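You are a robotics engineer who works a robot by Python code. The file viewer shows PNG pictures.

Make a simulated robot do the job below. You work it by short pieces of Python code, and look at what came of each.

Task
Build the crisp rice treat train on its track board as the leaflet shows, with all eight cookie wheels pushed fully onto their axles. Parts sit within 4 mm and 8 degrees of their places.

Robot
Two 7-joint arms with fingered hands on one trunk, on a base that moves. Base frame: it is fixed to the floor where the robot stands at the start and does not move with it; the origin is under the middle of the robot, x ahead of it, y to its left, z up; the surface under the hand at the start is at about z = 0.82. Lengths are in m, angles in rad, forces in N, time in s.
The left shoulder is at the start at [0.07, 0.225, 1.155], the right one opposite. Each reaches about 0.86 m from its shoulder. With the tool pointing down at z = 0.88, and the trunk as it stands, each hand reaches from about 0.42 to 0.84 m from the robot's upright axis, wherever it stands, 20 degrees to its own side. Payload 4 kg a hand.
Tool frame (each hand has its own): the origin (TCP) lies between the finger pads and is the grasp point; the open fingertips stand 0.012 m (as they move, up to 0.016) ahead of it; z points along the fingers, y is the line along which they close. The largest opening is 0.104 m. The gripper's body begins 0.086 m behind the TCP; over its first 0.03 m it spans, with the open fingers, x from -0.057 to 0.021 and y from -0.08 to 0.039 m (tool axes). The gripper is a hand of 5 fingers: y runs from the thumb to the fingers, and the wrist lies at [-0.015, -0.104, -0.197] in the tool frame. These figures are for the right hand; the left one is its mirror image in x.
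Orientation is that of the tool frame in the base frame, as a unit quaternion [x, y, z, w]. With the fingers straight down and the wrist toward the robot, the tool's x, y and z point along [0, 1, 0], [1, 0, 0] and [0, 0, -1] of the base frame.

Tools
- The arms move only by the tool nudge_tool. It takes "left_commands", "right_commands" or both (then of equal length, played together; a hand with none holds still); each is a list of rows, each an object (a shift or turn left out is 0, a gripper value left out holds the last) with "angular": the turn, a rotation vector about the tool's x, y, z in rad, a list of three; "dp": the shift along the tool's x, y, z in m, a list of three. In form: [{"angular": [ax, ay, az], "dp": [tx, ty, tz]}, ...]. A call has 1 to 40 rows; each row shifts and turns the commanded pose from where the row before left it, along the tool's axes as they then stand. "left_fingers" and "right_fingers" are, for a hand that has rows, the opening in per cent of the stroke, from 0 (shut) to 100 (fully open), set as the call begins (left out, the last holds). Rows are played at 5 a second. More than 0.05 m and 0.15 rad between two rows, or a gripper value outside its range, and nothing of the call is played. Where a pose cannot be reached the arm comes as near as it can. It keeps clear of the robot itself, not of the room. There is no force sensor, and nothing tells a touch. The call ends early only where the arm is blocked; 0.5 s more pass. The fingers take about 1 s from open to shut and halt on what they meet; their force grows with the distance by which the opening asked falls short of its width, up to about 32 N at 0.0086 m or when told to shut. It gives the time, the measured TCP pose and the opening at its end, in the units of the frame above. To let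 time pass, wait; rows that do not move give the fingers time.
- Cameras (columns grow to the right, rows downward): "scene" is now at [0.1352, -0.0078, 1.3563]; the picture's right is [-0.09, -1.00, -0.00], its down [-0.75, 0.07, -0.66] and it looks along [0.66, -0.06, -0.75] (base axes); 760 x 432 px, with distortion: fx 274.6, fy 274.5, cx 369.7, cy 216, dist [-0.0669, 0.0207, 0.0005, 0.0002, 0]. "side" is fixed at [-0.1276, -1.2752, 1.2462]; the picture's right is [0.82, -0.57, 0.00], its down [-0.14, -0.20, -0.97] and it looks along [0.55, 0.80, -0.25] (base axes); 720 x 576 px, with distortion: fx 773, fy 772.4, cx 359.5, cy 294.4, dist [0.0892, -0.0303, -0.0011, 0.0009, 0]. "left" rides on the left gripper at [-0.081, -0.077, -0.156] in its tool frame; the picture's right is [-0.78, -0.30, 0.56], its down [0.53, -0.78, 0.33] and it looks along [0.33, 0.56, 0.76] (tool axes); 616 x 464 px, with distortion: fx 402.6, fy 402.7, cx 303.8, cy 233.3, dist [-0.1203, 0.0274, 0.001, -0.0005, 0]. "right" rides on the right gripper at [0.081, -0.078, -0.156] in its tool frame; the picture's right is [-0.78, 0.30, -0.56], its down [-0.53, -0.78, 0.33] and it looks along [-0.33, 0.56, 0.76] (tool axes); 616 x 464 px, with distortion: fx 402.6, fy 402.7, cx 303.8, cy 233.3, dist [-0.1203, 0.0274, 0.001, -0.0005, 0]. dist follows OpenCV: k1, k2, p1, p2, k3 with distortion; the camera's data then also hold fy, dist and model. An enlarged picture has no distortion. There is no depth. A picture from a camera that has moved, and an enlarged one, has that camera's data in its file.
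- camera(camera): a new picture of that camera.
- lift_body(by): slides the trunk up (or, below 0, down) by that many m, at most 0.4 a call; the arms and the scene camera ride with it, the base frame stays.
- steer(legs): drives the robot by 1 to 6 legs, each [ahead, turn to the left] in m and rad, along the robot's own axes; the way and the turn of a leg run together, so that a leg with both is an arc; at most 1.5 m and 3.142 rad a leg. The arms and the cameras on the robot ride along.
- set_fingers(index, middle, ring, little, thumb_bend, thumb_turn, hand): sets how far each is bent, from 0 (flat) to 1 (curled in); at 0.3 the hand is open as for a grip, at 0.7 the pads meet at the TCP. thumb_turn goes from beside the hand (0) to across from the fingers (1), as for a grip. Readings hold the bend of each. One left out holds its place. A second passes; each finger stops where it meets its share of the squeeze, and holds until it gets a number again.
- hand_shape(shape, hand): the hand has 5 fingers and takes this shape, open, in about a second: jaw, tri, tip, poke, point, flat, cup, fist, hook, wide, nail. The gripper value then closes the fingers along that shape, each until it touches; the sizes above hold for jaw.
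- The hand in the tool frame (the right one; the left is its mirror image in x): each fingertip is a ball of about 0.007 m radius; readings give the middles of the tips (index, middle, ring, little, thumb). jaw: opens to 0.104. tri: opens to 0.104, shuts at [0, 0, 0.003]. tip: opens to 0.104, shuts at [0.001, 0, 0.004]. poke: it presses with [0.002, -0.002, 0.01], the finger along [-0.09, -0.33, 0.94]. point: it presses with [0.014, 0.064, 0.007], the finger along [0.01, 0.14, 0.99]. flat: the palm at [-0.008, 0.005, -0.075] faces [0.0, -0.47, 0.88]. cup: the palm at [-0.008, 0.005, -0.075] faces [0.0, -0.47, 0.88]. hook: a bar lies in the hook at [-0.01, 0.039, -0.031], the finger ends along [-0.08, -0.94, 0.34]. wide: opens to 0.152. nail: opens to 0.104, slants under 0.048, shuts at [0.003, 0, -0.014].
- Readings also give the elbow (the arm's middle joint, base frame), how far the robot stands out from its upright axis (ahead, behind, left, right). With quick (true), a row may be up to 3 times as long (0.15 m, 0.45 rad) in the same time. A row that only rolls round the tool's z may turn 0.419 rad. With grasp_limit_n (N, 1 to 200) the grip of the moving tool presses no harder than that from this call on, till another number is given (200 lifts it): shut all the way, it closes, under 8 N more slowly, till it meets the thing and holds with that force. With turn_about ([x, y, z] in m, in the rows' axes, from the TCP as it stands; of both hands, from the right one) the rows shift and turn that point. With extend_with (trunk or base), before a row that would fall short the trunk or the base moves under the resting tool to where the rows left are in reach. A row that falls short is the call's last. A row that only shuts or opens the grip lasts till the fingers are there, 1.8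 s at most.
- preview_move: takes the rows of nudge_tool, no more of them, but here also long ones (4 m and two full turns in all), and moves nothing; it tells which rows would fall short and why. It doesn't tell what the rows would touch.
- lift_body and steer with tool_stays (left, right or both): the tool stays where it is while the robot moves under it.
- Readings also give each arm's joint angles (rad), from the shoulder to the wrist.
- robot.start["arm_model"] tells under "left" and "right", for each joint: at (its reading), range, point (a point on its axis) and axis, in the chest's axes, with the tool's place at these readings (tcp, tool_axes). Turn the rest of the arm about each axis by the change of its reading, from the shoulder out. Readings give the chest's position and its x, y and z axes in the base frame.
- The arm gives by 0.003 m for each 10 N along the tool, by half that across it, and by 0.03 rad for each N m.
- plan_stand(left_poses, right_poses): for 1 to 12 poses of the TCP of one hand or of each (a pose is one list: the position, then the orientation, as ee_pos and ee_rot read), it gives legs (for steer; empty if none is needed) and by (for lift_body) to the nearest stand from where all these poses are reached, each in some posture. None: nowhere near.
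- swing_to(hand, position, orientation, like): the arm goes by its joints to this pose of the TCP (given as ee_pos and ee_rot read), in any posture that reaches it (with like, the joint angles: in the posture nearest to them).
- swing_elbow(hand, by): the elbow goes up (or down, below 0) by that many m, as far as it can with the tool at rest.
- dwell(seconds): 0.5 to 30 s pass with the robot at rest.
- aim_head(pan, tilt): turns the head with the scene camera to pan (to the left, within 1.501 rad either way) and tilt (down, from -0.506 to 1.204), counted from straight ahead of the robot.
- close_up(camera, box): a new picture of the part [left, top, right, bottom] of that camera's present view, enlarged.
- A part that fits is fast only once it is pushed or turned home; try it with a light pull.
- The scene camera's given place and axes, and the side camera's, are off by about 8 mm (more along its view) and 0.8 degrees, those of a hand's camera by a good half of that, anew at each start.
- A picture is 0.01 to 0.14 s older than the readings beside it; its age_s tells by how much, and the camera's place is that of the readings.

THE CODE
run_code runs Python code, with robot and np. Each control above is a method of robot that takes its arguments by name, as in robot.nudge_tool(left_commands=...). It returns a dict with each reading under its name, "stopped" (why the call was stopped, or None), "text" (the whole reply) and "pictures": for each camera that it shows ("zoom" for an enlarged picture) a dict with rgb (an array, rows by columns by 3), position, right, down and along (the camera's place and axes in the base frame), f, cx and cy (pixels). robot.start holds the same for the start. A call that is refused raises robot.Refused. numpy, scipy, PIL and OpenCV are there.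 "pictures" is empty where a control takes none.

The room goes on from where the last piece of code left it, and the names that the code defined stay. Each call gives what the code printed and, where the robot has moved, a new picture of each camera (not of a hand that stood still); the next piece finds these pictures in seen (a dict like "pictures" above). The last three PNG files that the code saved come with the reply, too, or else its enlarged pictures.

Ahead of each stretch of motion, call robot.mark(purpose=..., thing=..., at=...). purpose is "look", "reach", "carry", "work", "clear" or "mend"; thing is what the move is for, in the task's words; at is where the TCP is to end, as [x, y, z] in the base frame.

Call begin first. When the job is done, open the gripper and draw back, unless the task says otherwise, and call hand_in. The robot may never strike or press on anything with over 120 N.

Request:
begin()

```text
The code runs in /workdir/runs/start0.
clock: 0.0
left_ee_pos: [0.5448, -0.0135, 1.1519]
left_ee_rot: [0.707, 0.708, 0.0, 0.0]
left_width: 0.1035
left_shape: jaw
left_bend: [0.3, 0.3, 0.3, 0.3, 0.3, 0.97]
left_fingertips: [[-0.0064, 0.0578, 0.0035], [0.0108, 0.0586, 0.0043], [0.0278, 0.0594, -0.0007], [0.0432, 0.0575, -0.0199], [0.0001, -0.0592, 0.0016]]
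left_joint angles: [1.993, 0.279, -1.494, 1.606, -1.784, 1.592, -1.826]
left_elbow: [0.3664, 0.2973, 1.288]
right_ee_pos: [0.3996, -0.4615, 1.1152]
right_ee_rot: [0.707, 0.707, 0.0, 0.0]
right_width: 0.1036
right_shape: jaw
right_bend: [0.3, 0.3, 0.3, 0.3, 0.3, 0.97]
right_fingertips: [[0.0056, 0.0575, 0.0033], [-0.011, 0.0594, 0.0043], [-0.028, 0.0593, -0.0003], [-0.0426, 0.0566, -0.0189], [-0.001, -0.0586, 0.0022]]
right_joint angles: [0.225, 1.281, 0.592, 2.026, 1.396, -1.822, 0.293]
right_elbow: [0.1061, -0.5432, 1.076]
trunk travel left (down, up): [-0.65, 0.29]
robot x, y, heading: [-0.0035, 0.0016, 0.002]
stands out: [0.621, 0.27, 0.358, 0.613]
chest position: [0.0008, -0.0, 1.1542]
chest axes: [[1.0, 0.0, -0.0002], [0.0, 1.0, 0.0002], [0.0002, -0.0002, 1.0]]
head pan, tilt: [-0.089, 0.846]
at 0 s; pictures: scene, right, left, side
```

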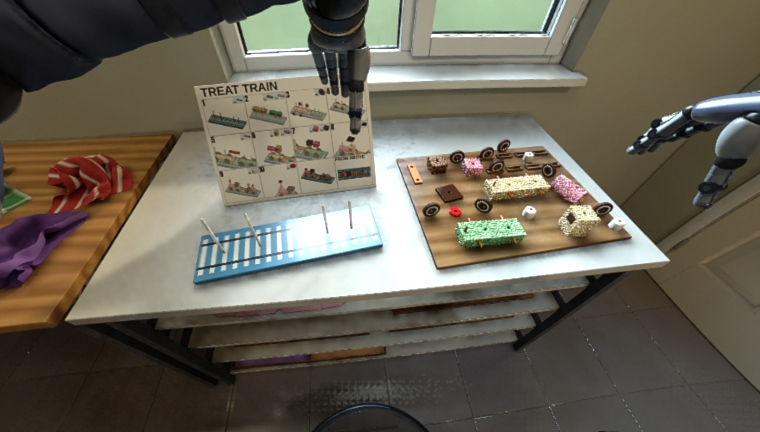

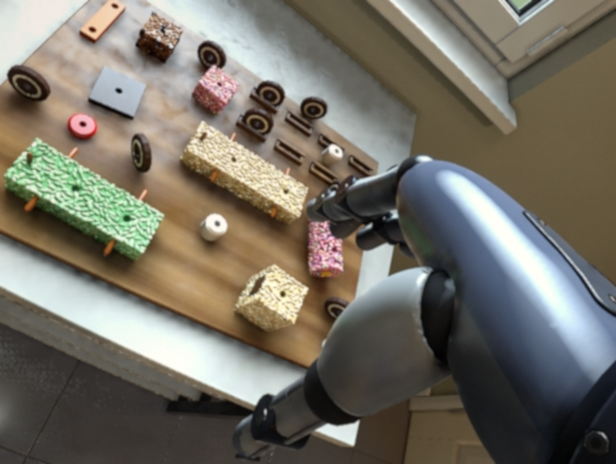

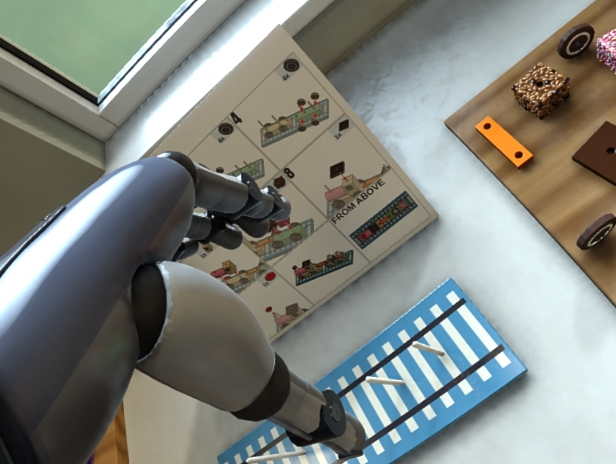

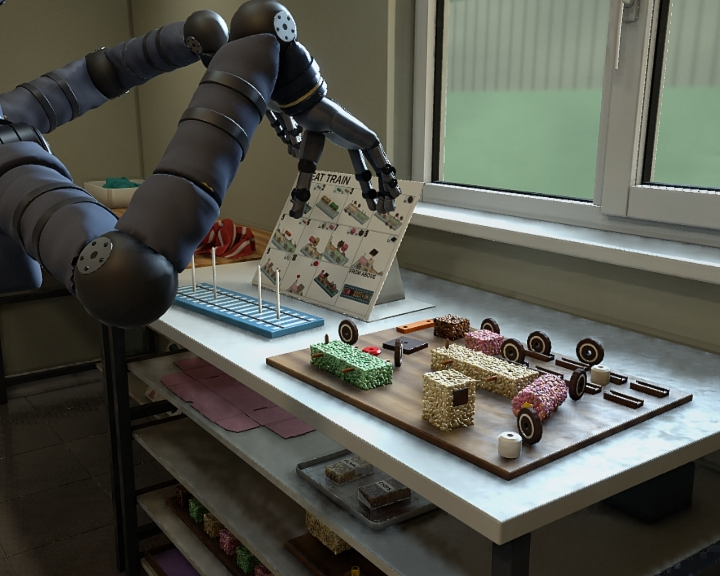

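```python
import numpy as np
from PIL import Image
print(robot.start.keys())
r=robot.close_up(camera="scene", box=[190,75,385,210])
print(r['text'])
p=r['pictures']['zoom']; print({k:(v if k!='rgb' else v.shape) for k,v in p.items()})
print({k:(v if k!='rgb' else v.shape) for k,v in robot.start['pictures']['scene'].items()})
print(robot.start['arm_model'])
```

```text
dict_keys(['stopped', 'text', 'clock', 'left_ee_pos', 'left_ee_rot', 'left_width', 'left_shape', 'left_bend', 'left_fingertips', 'left_joint angles', 'left_elbow', 'right_ee_pos', 'right_ee_rot', 'right_width', 'right_shape', 'right_bend', 'right_fingertips', 'right_joint angles', 'right_elbow', 'trunk travel left (down, up)', 'robot x, y, heading', 'stands out', 'chest position', 'chest axes', 'head pan, tilt', 'pictures', 'arm_model'])
3.08 times; it has an f, cx and cy of its own
{'position': array([ 0.1352, -0.0078,  1.3563]), 'right': array([-8.850e-02, -9.961e-01, -2.000e-04]), 'down': array([-0.7459,  0.0664, -0.6627]), 'along': array([ 0.6601, -0.0585, -0.7489]), 'f': 846.1, 'cx': 644.1, 'cy': 452.6, 'age_s': 0.032, 'rgb': (434, 760, 3)}
{'position': array([ 0.1352, -0.0078,  1.3563]), 'right': array([-8.850e-02, -9.961e-01, -2.000e-04]), 'down': array([-0.7459,  0.0664, -0.6627]), 'along': array([ 0.6601, -0.0585, -0.7489]), 'f': 274.6, 'cx': 369.7, 'cy': 216.0, 'fy': 274.5, 'dist': array([-0.0669,  0.0207,  0.0005,  0.0002,  0.    ]), 'model': 'radial', 'age_s': 0.032, 'rgb': (432, 760, 3)}
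{'left': {'at': [1.99352, 0.27908, -1.49453, 1.605, -1.7846, 1.59174, -1.82614], 'range': [[-1.15192, 2.96706], [-0.40143, 2.56563], [-2.56563, 2.56563], [0.03491, 2.51327], [-2.86234, 2.86234], [-2.00713, 2.00713], [-3.00197, 3.00197]], 'point': [[0.0698, 0.1552, 0.0001], [0.0698, 0.2252, 0.0], [0.1566, 0.2525, 0.0391], [0.3635, 0.297, 0.1339], [0.3999, 0.2059, 0.1586], [0.4398, 0.002, 0.1942], [0.4729, 0.002, 0.1503]], 'axis': [[0.0, -1.0, 0.0002], [-0.4104, 0.0002, 0.9119], [-0.8766, -0.2756, -0.3945], [0.4284, -0.0734, -0.9006], [-0.1892, 0.9673, -0.1688], [0.7726, 0.2527, 0.5824], [-0.6019, 0.0, 0.7986]], 'slides': [False, False, False, False, False, False, False], 'tcp': [0.5443, -0.013, -0.003], 'tool_axes': [[-0.0001, 1.0, -0.0001], [1.0, 0.0001, 0.0001], [0.0001, -0.0001, -1.0]]}, 'right': {'at': [0.2248, 1.28142, 0.59149, 2.02703, 1.39626, -1.8216, 0.29269], 'range': [[-1.15192, 2.96706], [-0.40143, 2.56563], [-2.56563, 2.56563], [0.03491, 2.51327], [-2.86234, 2.86234], [-2.00713, 2.00713], [-3.00197, 3.00197]], 'point': [[0.0698, -0.1548, 0.0001], [0.0698, -0.2248, 0.0001], [0.0761, -0.3197, -0.0274], [0.1046, -0.5443, -0.0775], [0.1705, -0.5351, -0.0012], [0.2951, -0.4762, 0.1582], [0.3282, -0.4762, 0.1143]], 'axis': [[0.0, -1.0, 0.0002], [-0.9748, 0.0, -0.2231], [0.0637, -0.9585, -0.278], [-0.7211, -0.2367, 0.6511], [0.5913, 0.2796, 0.7565], [0.2304, -0.9575, 0.1738], [0.602, -0.0001, -0.7985]], 'slides': [False, False, False, False, False, False, False], 'tcp': [0.3996, -0.4612, -0.039], 'tool_axes': [[0.0, 1.0, -0.0001], [1.0, 0.0, 0.0002], [0.0002, -0.0001, -1.0]]}}
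at 0 s; pictures: 002_zoom.png
```

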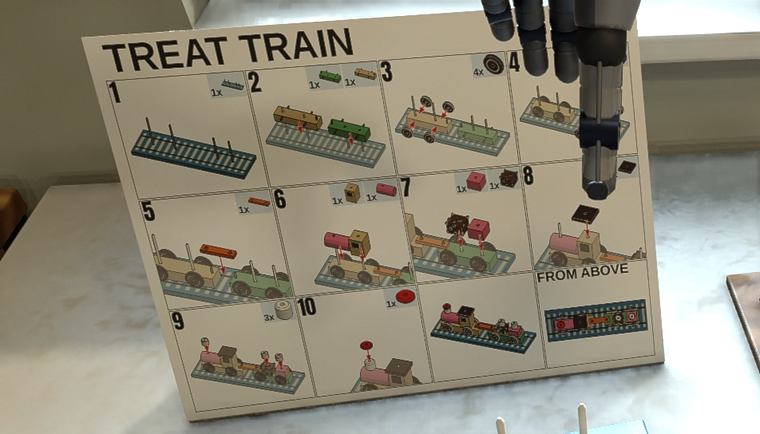

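```python
def zoom(cam, box, name=None):
    r=robot.close_up(camera=cam, box=box); p=r['pictures']['zoom']
    if name: Image.fromarray(p['rgb']).save(name)
    return p
a=zoom('scene',[200,92,290,145],'a.png')
b=zoom('scene',[208,130,298,183],'b.png')
c=zoom('scene',[285,125,375,178],'c.png')
```

```text
at 0 s; pictures: a.png, b.png, c.png
```

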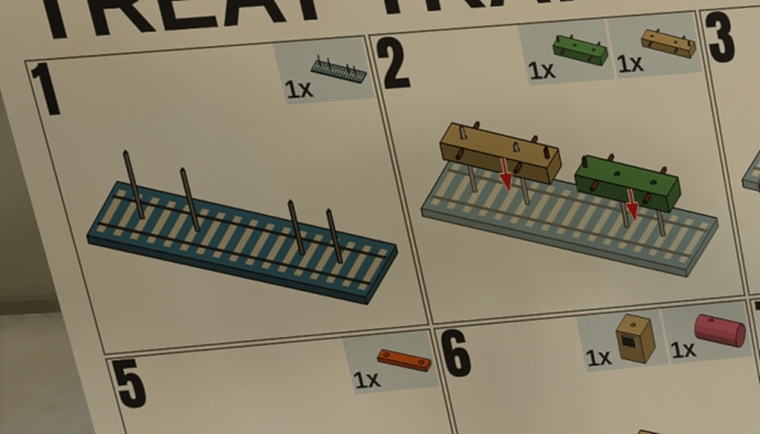

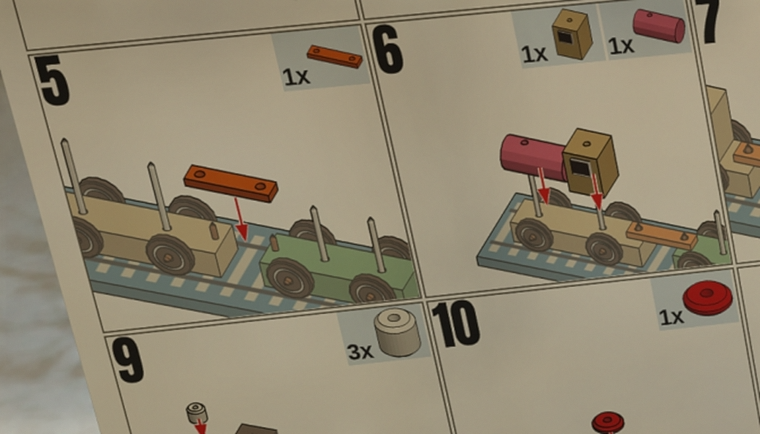

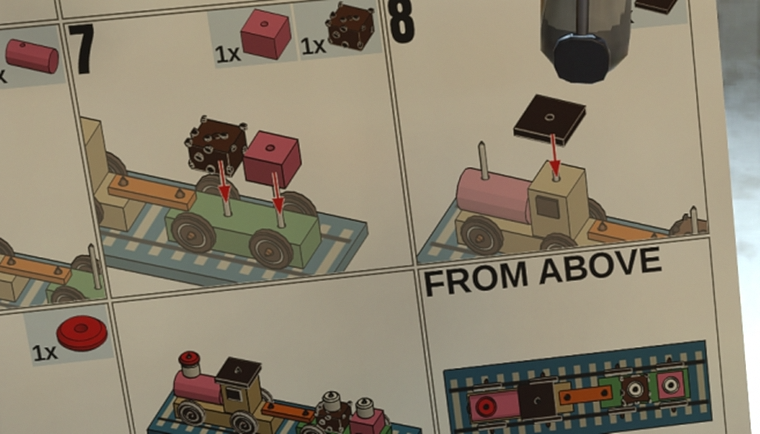

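```python
a=zoom('scene',[215,160,305,210],'a.png')
b=zoom('scene',[295,150,385,200],'b.png')
c=zoom('scene',[280,85,370,135],'c.png')
```

```text
at 0 s; pictures: a.png, b.png, c.png
```

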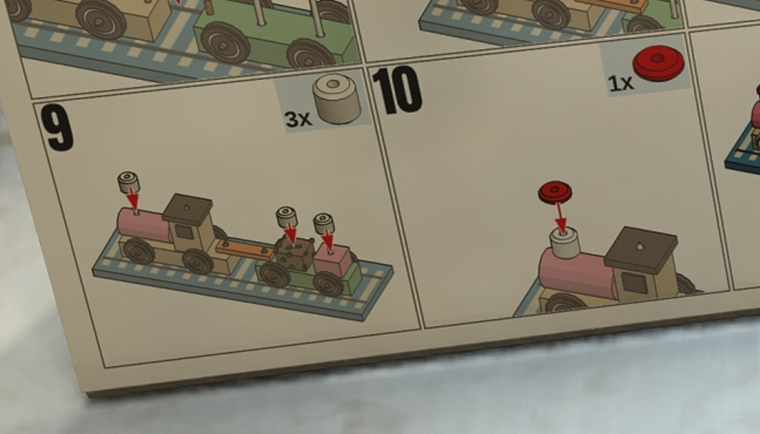

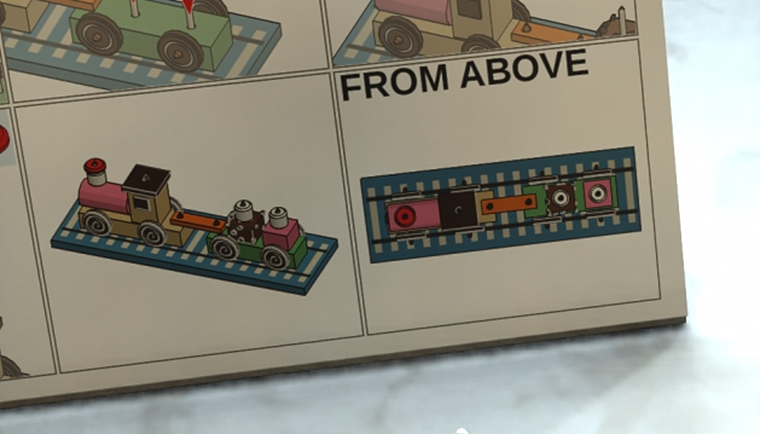

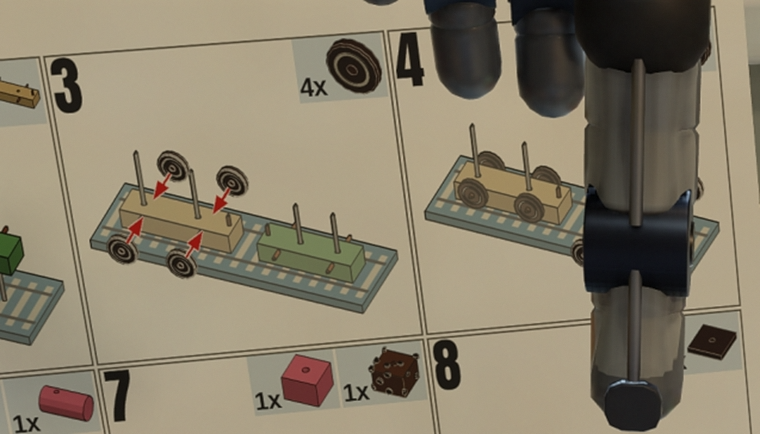

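```python
a=zoom('scene',[395,135,525,225],'a.png')
b=zoom('scene',[485,135,615,225],'b.png')
c=zoom('scene',[520,170,650,260],'c.png')
```

```text
at 0 s; pictures: a.png, b.png, c.png
```

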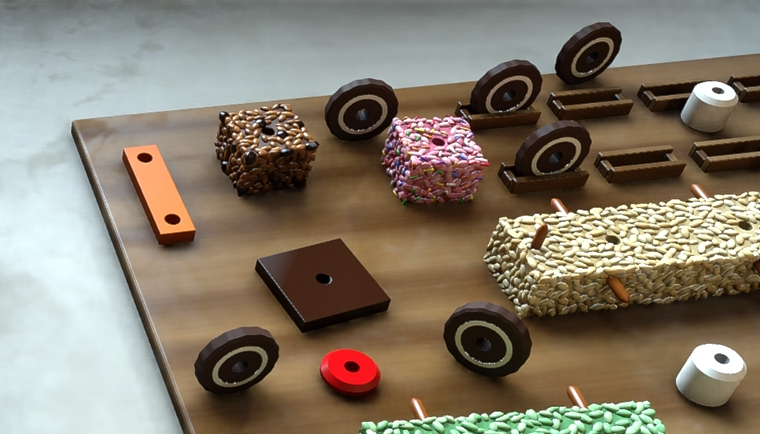

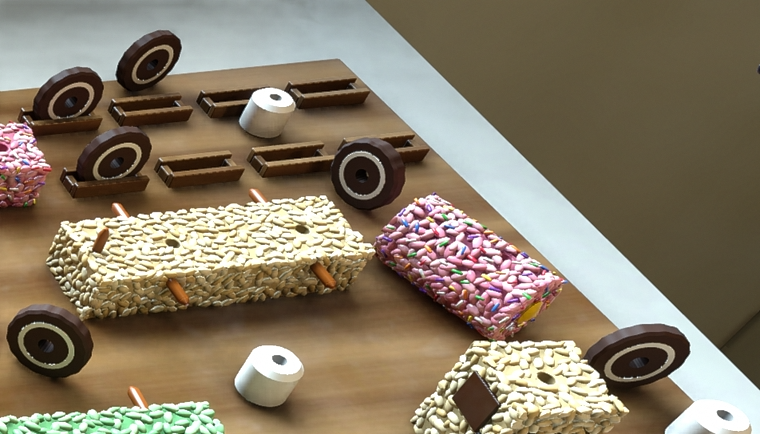

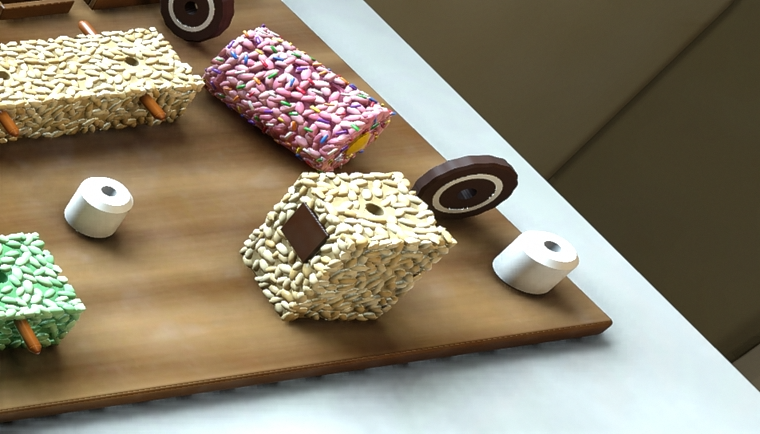

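```python
a=zoom('right',[0,0,220,166],'a.png')
b=zoom('right',[180,40,400,206],'b.png')
c=zoom('right',[180,170,400,336],'c.png')
```

```text
at 0 s; pictures: a.png, b.png, c.png
```

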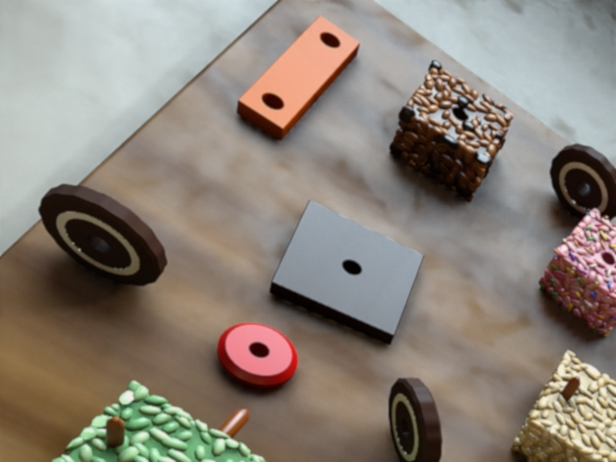

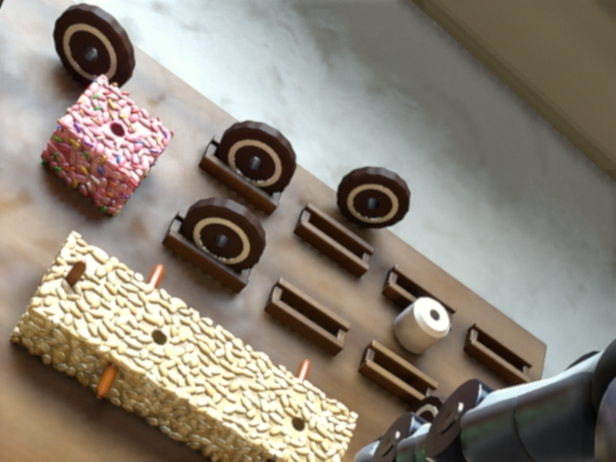

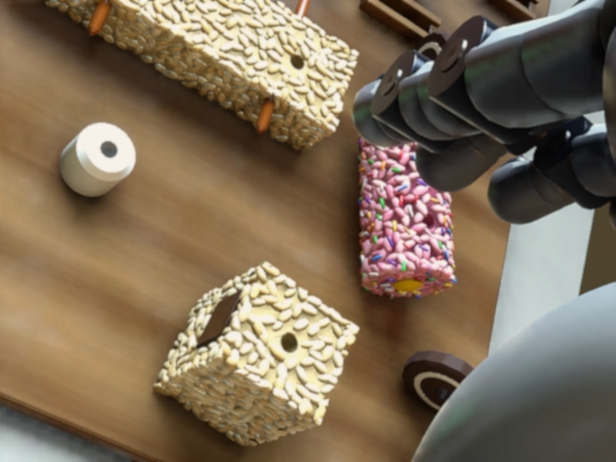

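```python
a=zoom('side',[300,290,500,450],'a.png')
b=zoom('side',[480,300,700,476],'b.png')
c=zoom('side',[160,220,340,364],'c.png')
```

```text
at 0 s; pictures: a.png, b.png, c.png
```

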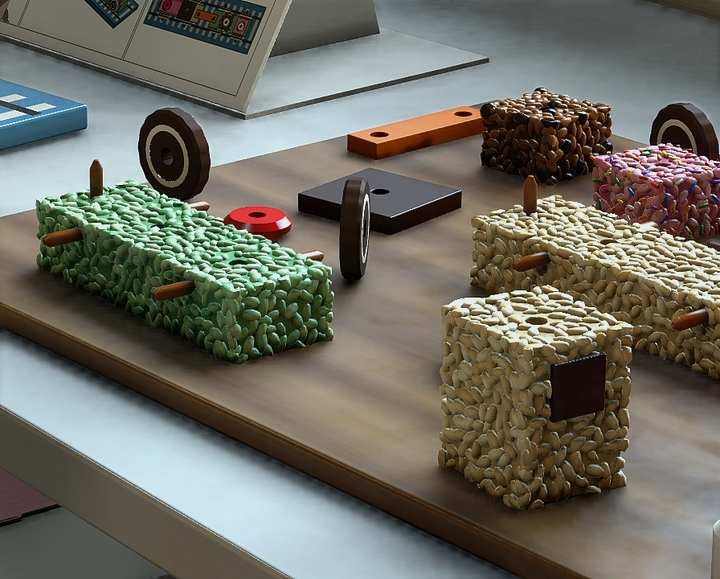

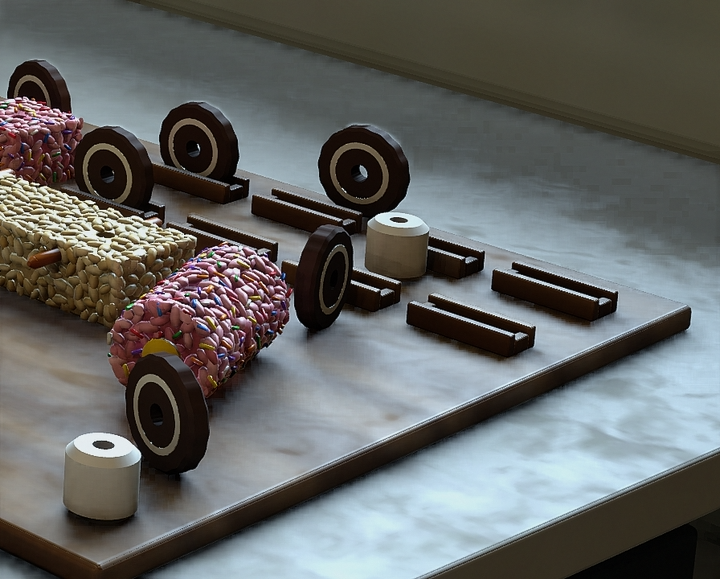

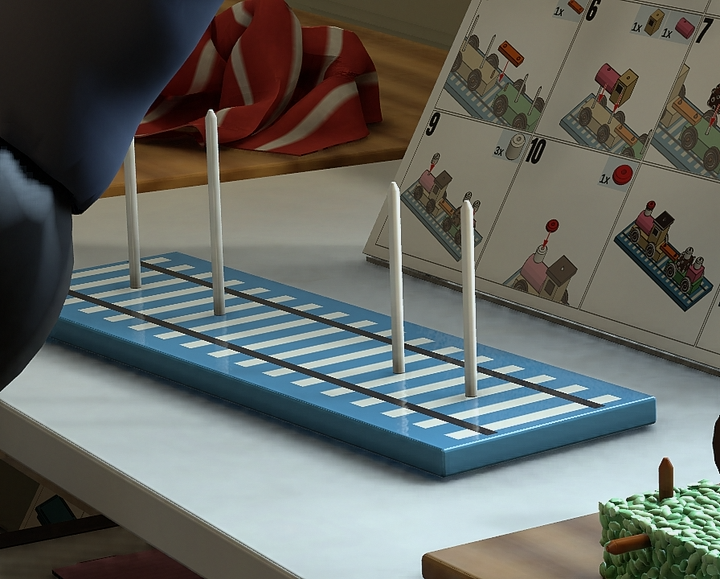

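```python
import time, cv2, pickle, os
from scipy.spatial.transform import Rotation as Rot
print(os.getcwd())
SIZE={'scene':(760,432),'side':(720,576),'left':(616,464),'right':(616,464)}
def camR(p): 
    M=np.array([p['right'],p['down'],p['along']],float).T
    u,s,vt=np.linalg.svd(M); return u@vt
def mosaic(cam, box, scale=6.0):
    """undistorted pinhole mosaic of the box (raw px) at about the given scale"""
    W,H=SIZE[cam]; tw,th=W/scale,H/scale
    l,t,r,b=box
    nx=max(1,int(np.ceil((r-l)/(tw*0.8)))); ny=max(1,int(np.ceil((b-t)/(th*0.8))))
    tiles=[]
    for j in range(ny):
        for i in range(nx):
            cx=l+(i+.5)*(r-l)/nx; cy=t+(j+.5)*(b-t)/ny
            x0=min(max(cx-tw/2,0),W-tw); y0=min(max(cy-th/2,0),H-th)
            tiles.append(robot.close_up(camera=cam, box=[int(x0),int(y0),int(x0+tw),int(y0+th)])['pictures']['zoom'])
    return tiles
t0=time.time()
T=mosaic('scene',[180,190,400,300])
print(time.time()-t0)
for p in T: print(p['f'],p['cx'],p['cy'],p['rgb'].shape,p['position'],p['along'])
print(os.listdir('.'))
```

```text
/workdir/runs/start0
6.817392826080322
1550.1 1270.2 211.7 (434, 760, 3) [ 0.1352 -0.0078  1.3563] [ 0.6601 -0.0585 -0.7489]
1608.1 857.8 211.5 (434, 760, 3) [ 0.1352 -0.0078  1.3563] [ 0.6601 -0.0585 -0.7489]
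1645.7 420.6 211.1 (434, 760, 3) [ 0.1352 -0.0078  1.3563] [ 0.6601 -0.0585 -0.7489]
1541.2 1267.2 -108.3 (434, 760, 3) [ 0.1352 -0.0078  1.3563] [ 0.6601 -0.0585 -0.7489]
1599.5 857.2 -115.5 (434, 760, 3) [ 0.1352 -0.0078  1.3563] [ 0.6601 -0.0585 -0.7489]
1632.0 420.3 -119.0 (434, 760, 3) [ 0.1352 -0.0078  1.3563] [ 0.6601 -0.0585 -0.7489]
['now.json', '.link', '.new', 'a.png', '.mark', 'c.png', '.shown', 'printed.txt', 'pics', 'b.png']
at 0 s; pictures: 021_zoom.png, 022_zoom.png, 023_zoom.png
```

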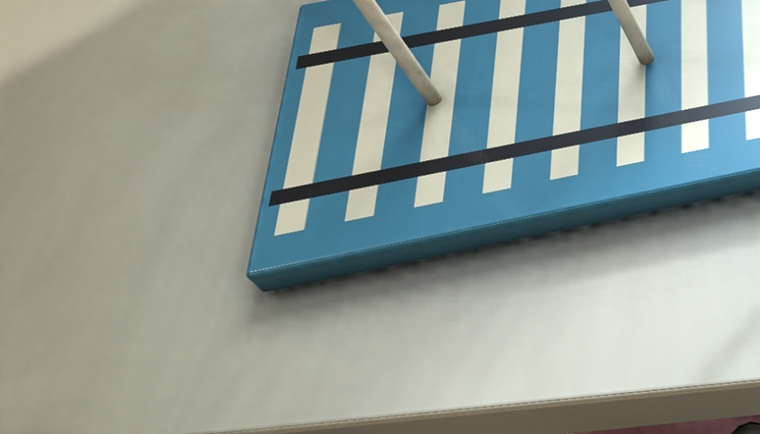

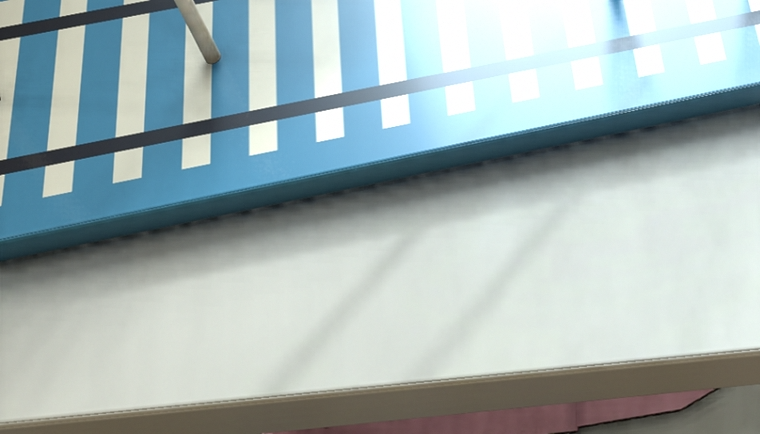

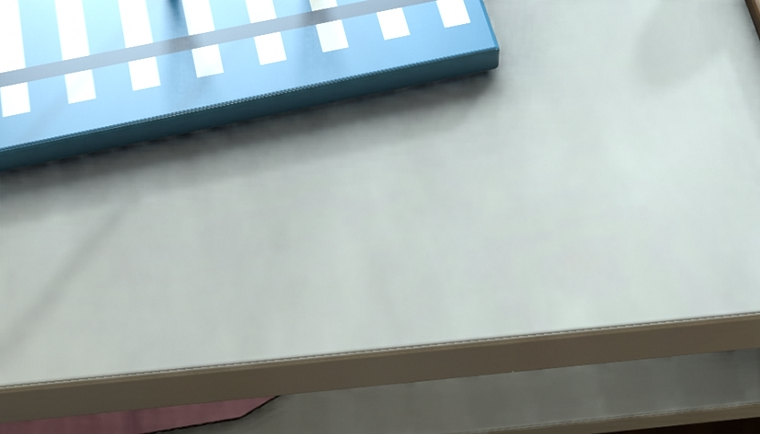

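```python
lib=r'''
import numpy as np, cv2, pickle, time
from PIL import Image, ImageDraw
from scipy.spatial.transform import Rotation as Rot
from scipy.optimize import least_squares
np.set_printoptions(precision=4,suppress=True,linewidth=160)
SIZE={'scene':(760,432),'side':(720,576),'left':(616,464),'right':(616,464)}
INTR={'scene':(274.6,274.5,369.7,216.0,[-0.0669,0.0207,0.0005,0.0002,0]),
      'side':(773,772.4,359.5,294.4,[0.0892,-0.0303,-0.0011,0.0009,0]),
      'left':(402.6,402.7,303.8,233.3,[-0.1203,0.0274,0.001,-0.0005,0]),
      'right':(402.6,402.7,303.8,233.3,[-0.1203,0.0274,0.001,-0.0005,0])}
def camR(p):
    M=np.array([p['right'],p['down'],p['along']],float).T
    u,s,vt=np.linalg.svd(M); return u@vt
def rv(v): return Rot.from_rotvec(np.asarray(v,float)).as_matrix()
def Rz(a): return rv([0,0,a])
def unit(v): v=np.asarray(v,float); return v/np.linalg.norm(v)
class View:
    def __init__(s,cam,rgb,f,cx,cy,pos,R):
        s.cam=cam; s.rgb=rgb; s.f=f; s.cx=cx; s.cy=cy; s.pos0=np.array(pos,float); s.R0=R; s.d=np.zeros(6)
    def pose(s,cal=None):
        c=(CAL if cal is None else cal)[s.cam]+s.d
        return s.pos0+s.R0@c[:3], s.R0@rv(c[3:])
    def proj(s,P,cal=None):
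        p,R=s.pose(cal); q=(np.asarray(P,float)-p)@R
        return np.stack([s.f*q[...,0]/q[...,2]+s.cx, s.f*q[...,1]/q[...,2]+s.cy],-1)
    def ray(s,uv,cal=None):
        p,R=s.pose(cal); return p,unit(R@np.array([(uv[0]-s.cx)/s.f,(uv[1]-s.cy)/s.f,1]))
    def onz(s,uv,z):
        p,d=s.ray(uv); return p+d*(z-p[2])/d[2]
    def onplane(s,uv,P0,n):
        p,d=s.ray(uv); return p+d*np.dot(np.asarray(P0)-p,n)/np.dot(d,n)
    def crop(s,c,w,h=None,k=1.0):
        h=h or w
        x0=c[0]-w/2; y0=c[1]-h/2
        M=np.array([[k,0,-x0*k],[0,k,-y0*k]],float)
        im=cv2.warpAffine(s.rgb,M,(int(w*k),int(h*k)),flags=cv2.INTER_CUBIC)
        v=View(s.cam,im,s.f*k,(s.cx-x0)*k,(s.cy-y0)*k,s.pos0,s.R0); v.d=s.d; v.par=(s,x0,y0,k); return v
    def up(s,uv):
        _,x0,y0,k=s.par; return np.array([uv[0]/k+x0,uv[1]/k+y0])
    def around(s,P,size,px=700):
        p,R=s.pose(); z=((np.asarray(P)-p)@R)[2]; w=size*s.f/z
        return s.crop(s.proj(P),w,w,px/w)
def fromzoom(cam,p): return View(cam,p['rgb'],p['f'],p['cx'],p['cy'],p['position'],camR(p))
def fromraw(cam,p,k=1.5):
    fx,fy,cx,cy,d=INTR[cam]; W,H=SIZE[cam]
    K=np.array([[fx,0,cx],[0,fy,cy],[0,0,1]]); f=fx*k
    K2=np.array([[f,0,cx*k*1.08],[0,f,cy*k*1.08],[0,0,1]])
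    m=cv2.initUndistortRectifyMap(K,np.array(d,float),None,K2,(int(W*k*1.08),int(H*k*1.08)),cv2.CV_32FC1)
    return View(cam,cv2.remap(p['rgb'],m[0],m[1],cv2.INTER_CUBIC),f,K2[0,2],K2[1,2],p['position'],camR(p))
def mosaic(robot,cam,box,scale=6.0):
    W,H=SIZE[cam]; tw,th=W/scale,H/scale
    l,t,r,b=box; l=max(l,0); t=max(t,0); r=min(r,W); b=min(b,H)
    nx=max(1,int(np.ceil((r-l)/(tw*0.85)))); ny=max(1,int(np.ceil((b-t)/(th*0.85))))
    T=[]
    for j in range(ny):
        for i in range(nx):
            cx=l+(i+.5)*(r-l)/nx; cy=t+(j+.5)*(b-t)/ny
            x0=min(max(cx-tw/2,0),W-tw); y0=min(max(cy-th/2,0),H-th)
            T.append(robot.close_up(camera=cam, box=[int(x0),int(y0),int(x0+tw),int(y0+th)])['pictures']['zoom'])
    if len(T)==1: return fromzoom(cam,T[0])
    f=INTR[cam][0]*scale
    xs=[(x-p['cx'])/p['f'] for p in T for x in (0,p['rgb'].shape[1])]; ys=[(y-p['cy'])/p['f'] for p in T for y in (0,p['rgb'].shape[0])]
    cx=-min(xs)*f; cy=-min(ys)*f; w=int(max(xs)*f+cx); h=int(max(ys)*f+cy)
    acc=np.zeros((h,w,3),np.float32); wt=np.zeros((h,w),np.float32)
    for p in T:
        k=f/p['f']; M=np.array([[k,0,cx-k*p['cx']],[0,k,cy-k*p['cy']]])
        hh,ww=p['rgb'].shape[:2]
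        m=np.minimum.outer(np.minimum(np.arange(hh),np.arange(hh)[::-1]),np.minimum(np.arange(ww),np.arange(ww)[::-1])).astype(np.float32)
        m=np.clip(m-1,0,25)**2
        mm=cv2.warpAffine(m,M,(w,h)); acc+=cv2.warpAffine(p['rgb'],M,(w,h),flags=cv2.INTER_CUBIC).astype(np.float32)*mm[...,None]; wt+=mm
    return View(cam,np.clip(acc/np.maximum(wt,1e-6)[...,None],0,255).astype(np.uint8),f,cx,cy,T[0]['position'],camR(T[0]))
def tri(obs):
    A=np.zeros((3,3)); b=np.zeros(3); L=[]
    for v,uv in obs:
        p,d=v.ray(uv); M=np.eye(3)-np.outer(d,d); A+=M; b+=M@p; L.append((p,M))
    X=np.linalg.solve(A,b)
    return X,np.array([np.linalg.norm(M@(X-p)) for p,M in L])*1000
def save(v,name,lines=(),pts=(),gam=1.0,grid=0):
    im=v.rgb.copy()
    if gam!=1: im=(255*(im/255.)**gam).astype(np.uint8)
    im=np.ascontiguousarray(im)
    if grid:
        for x in range(0,im.shape[1],grid):
            cv2.line(im,(x,0),(x,8),(255,255,0),1); cv2.putText(im,str(x),(x+2,20),0,0.4,(255,255,0),1)
        for y in range(0,im.shape[0],grid):
            cv2.line(im,(0,y),(8,y),(255,255,0),1); cv2.putText(im,str(y),(10,y+4),0,0.4,(255,255,0),1)
    for L in lines:
        col=(0,255,255)
        if isinstance(L,tuple): L,col=L
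        q=v.proj(np.asarray(L))
        if np.abs(q).max()<1e5: cv2.polylines(im,[np.round(q*16).astype(np.int32)],False,col,1,cv2.LINE_AA,4)
    for P in pts:
        col=(255,0,255)
        if isinstance(P,tuple): P,col=P
        q=v.proj(P) if len(P)==3 else np.array(P)
        for a,b in (((-9,0),(-3,0)),((3,0),(9,0)),((0,-9),(0,-3)),((0,3),(0,9))):
            cv2.line(im,tuple(int(t) for t in np.round((q+a)*16)),tuple(int(t) for t in np.round((q+b)*16)),col,1,cv2.LINE_AA,4)
    if name: Image.fromarray(im).save(name)
    return im
def sheet(ims,name,nx=None):
    nx=nx or len(ims); h=max(i.shape[0] for i in ims); w=max(i.shape[1] for i in ims); ny=-(-len(ims)//nx)
    S=np.zeros((h*ny,w*nx,3),np.uint8)
    for k,i in enumerate(ims): S[(k//nx)*h:(k//nx)*h+i.shape[0],(k%nx)*w:(k%nx)*w+i.shape[1]]=i
    Image.fromarray(S).save(name)
'''
open('lib.py','w').write(lib); exec(lib)
CAL={c:np.zeros(6) for c in SIZE}
V={}
V['s0']=mosaic(robot,'scene',[180,130,650,295])
V['d0']=mosaic(robot,'side',[160,230,705,485],4)
V['r0']=mosaic(robot,'right',[0,0,400,380],4)
V['l0']=mosaic(robot,'left',[210,0,616,464],4)
for k,v in V.items(): print(k,v.rgb.shape)
save(V['s0'].crop((750,560),1500,1100,1),'a.png',grid=100)
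save(V['s0'].crop((2300,500),1800,1000,1),'b.png',grid=100)
```

```text
s0 (1171, 3168, 3)
d0 (1255, 2304, 3)
r0 (1729, 1891, 3)
l0 (2071, 1924, 3)
at 0 s; pictures: a.png, b.png
```

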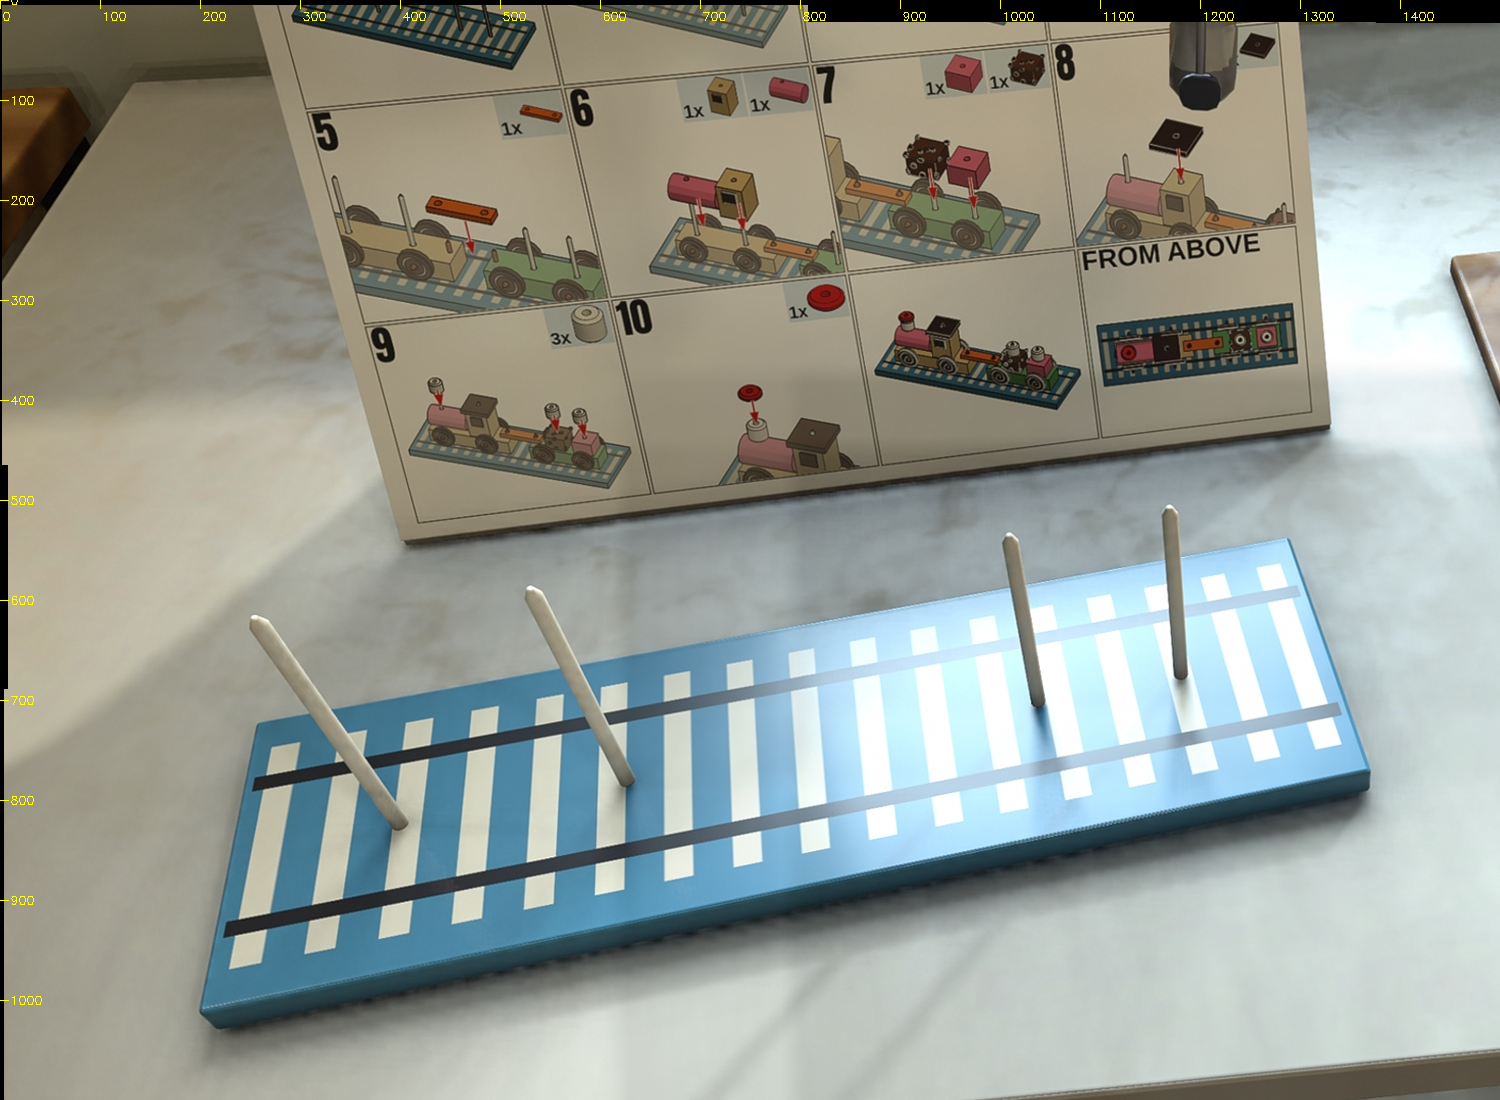

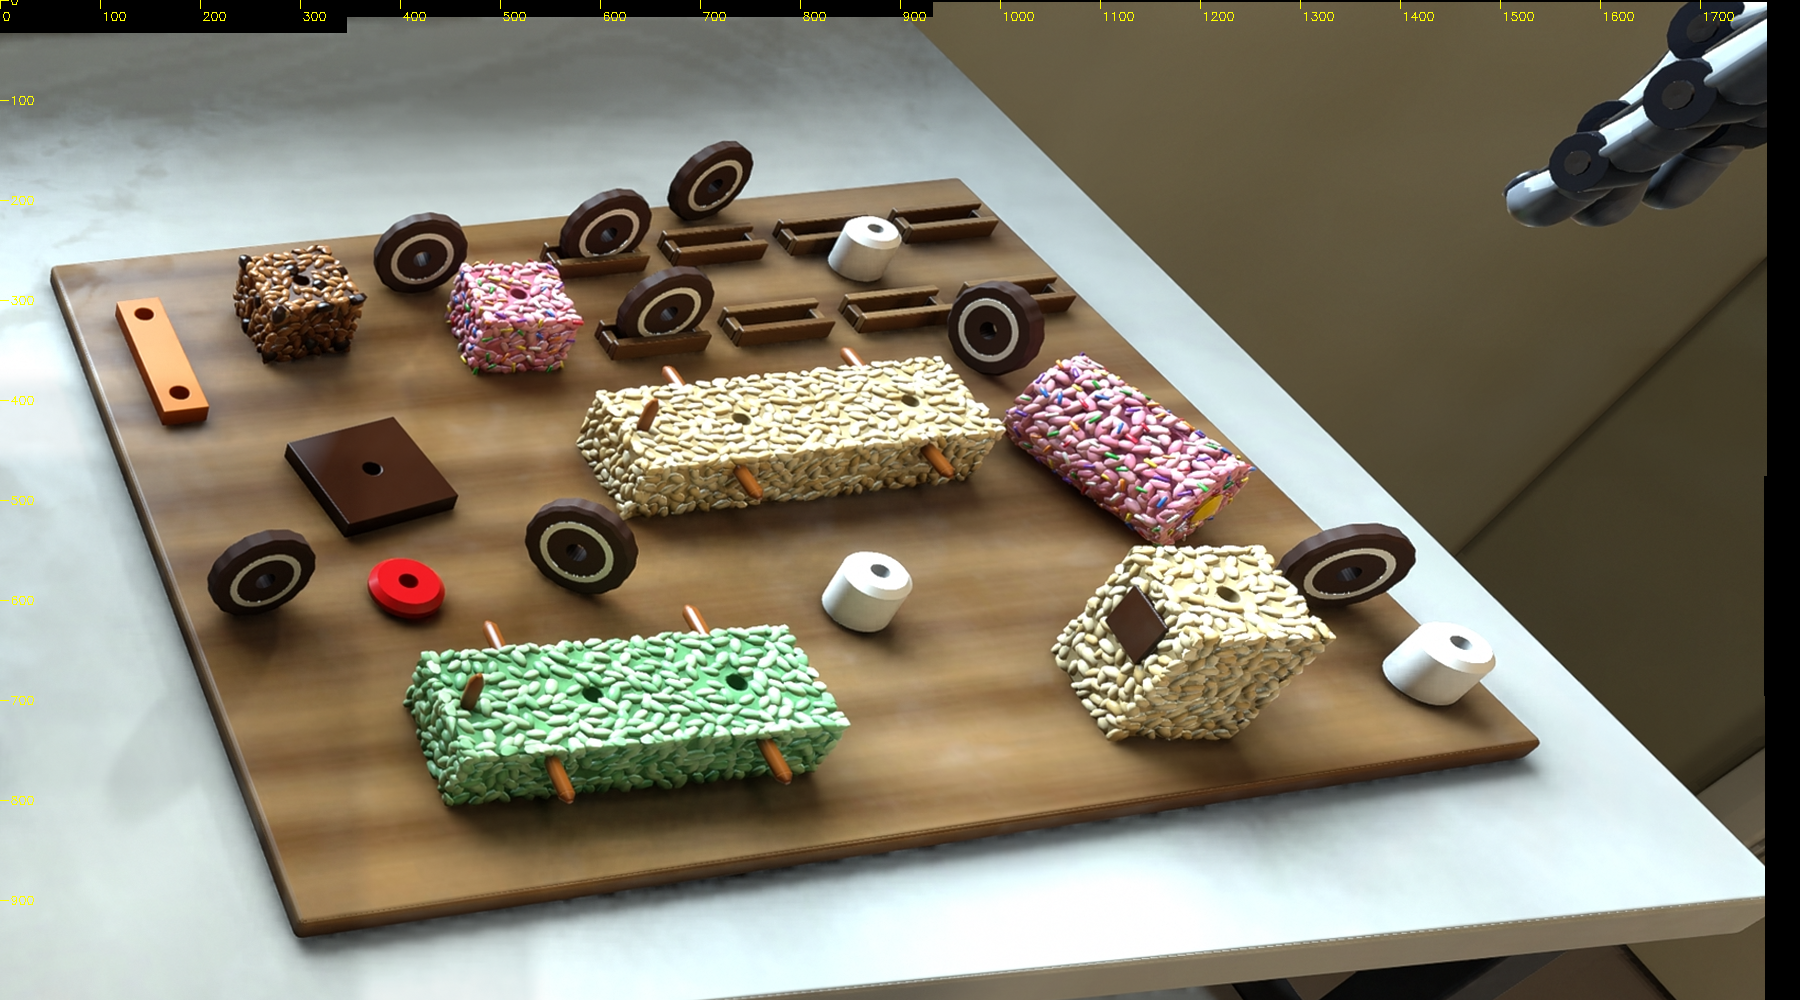

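```python
save(V['r0'].crop((950,800),1900,1600,1),'a.png',grid=100)
save(V['d0'].crop((1152,620),2304,1240,0.85),'b.png',grid=100)
save(V['l0'].crop((962,1035),1924,2070,0.75),'c.png',grid=100)
```

```text
at 0 s; pictures: a.png, b.png, c.png
```

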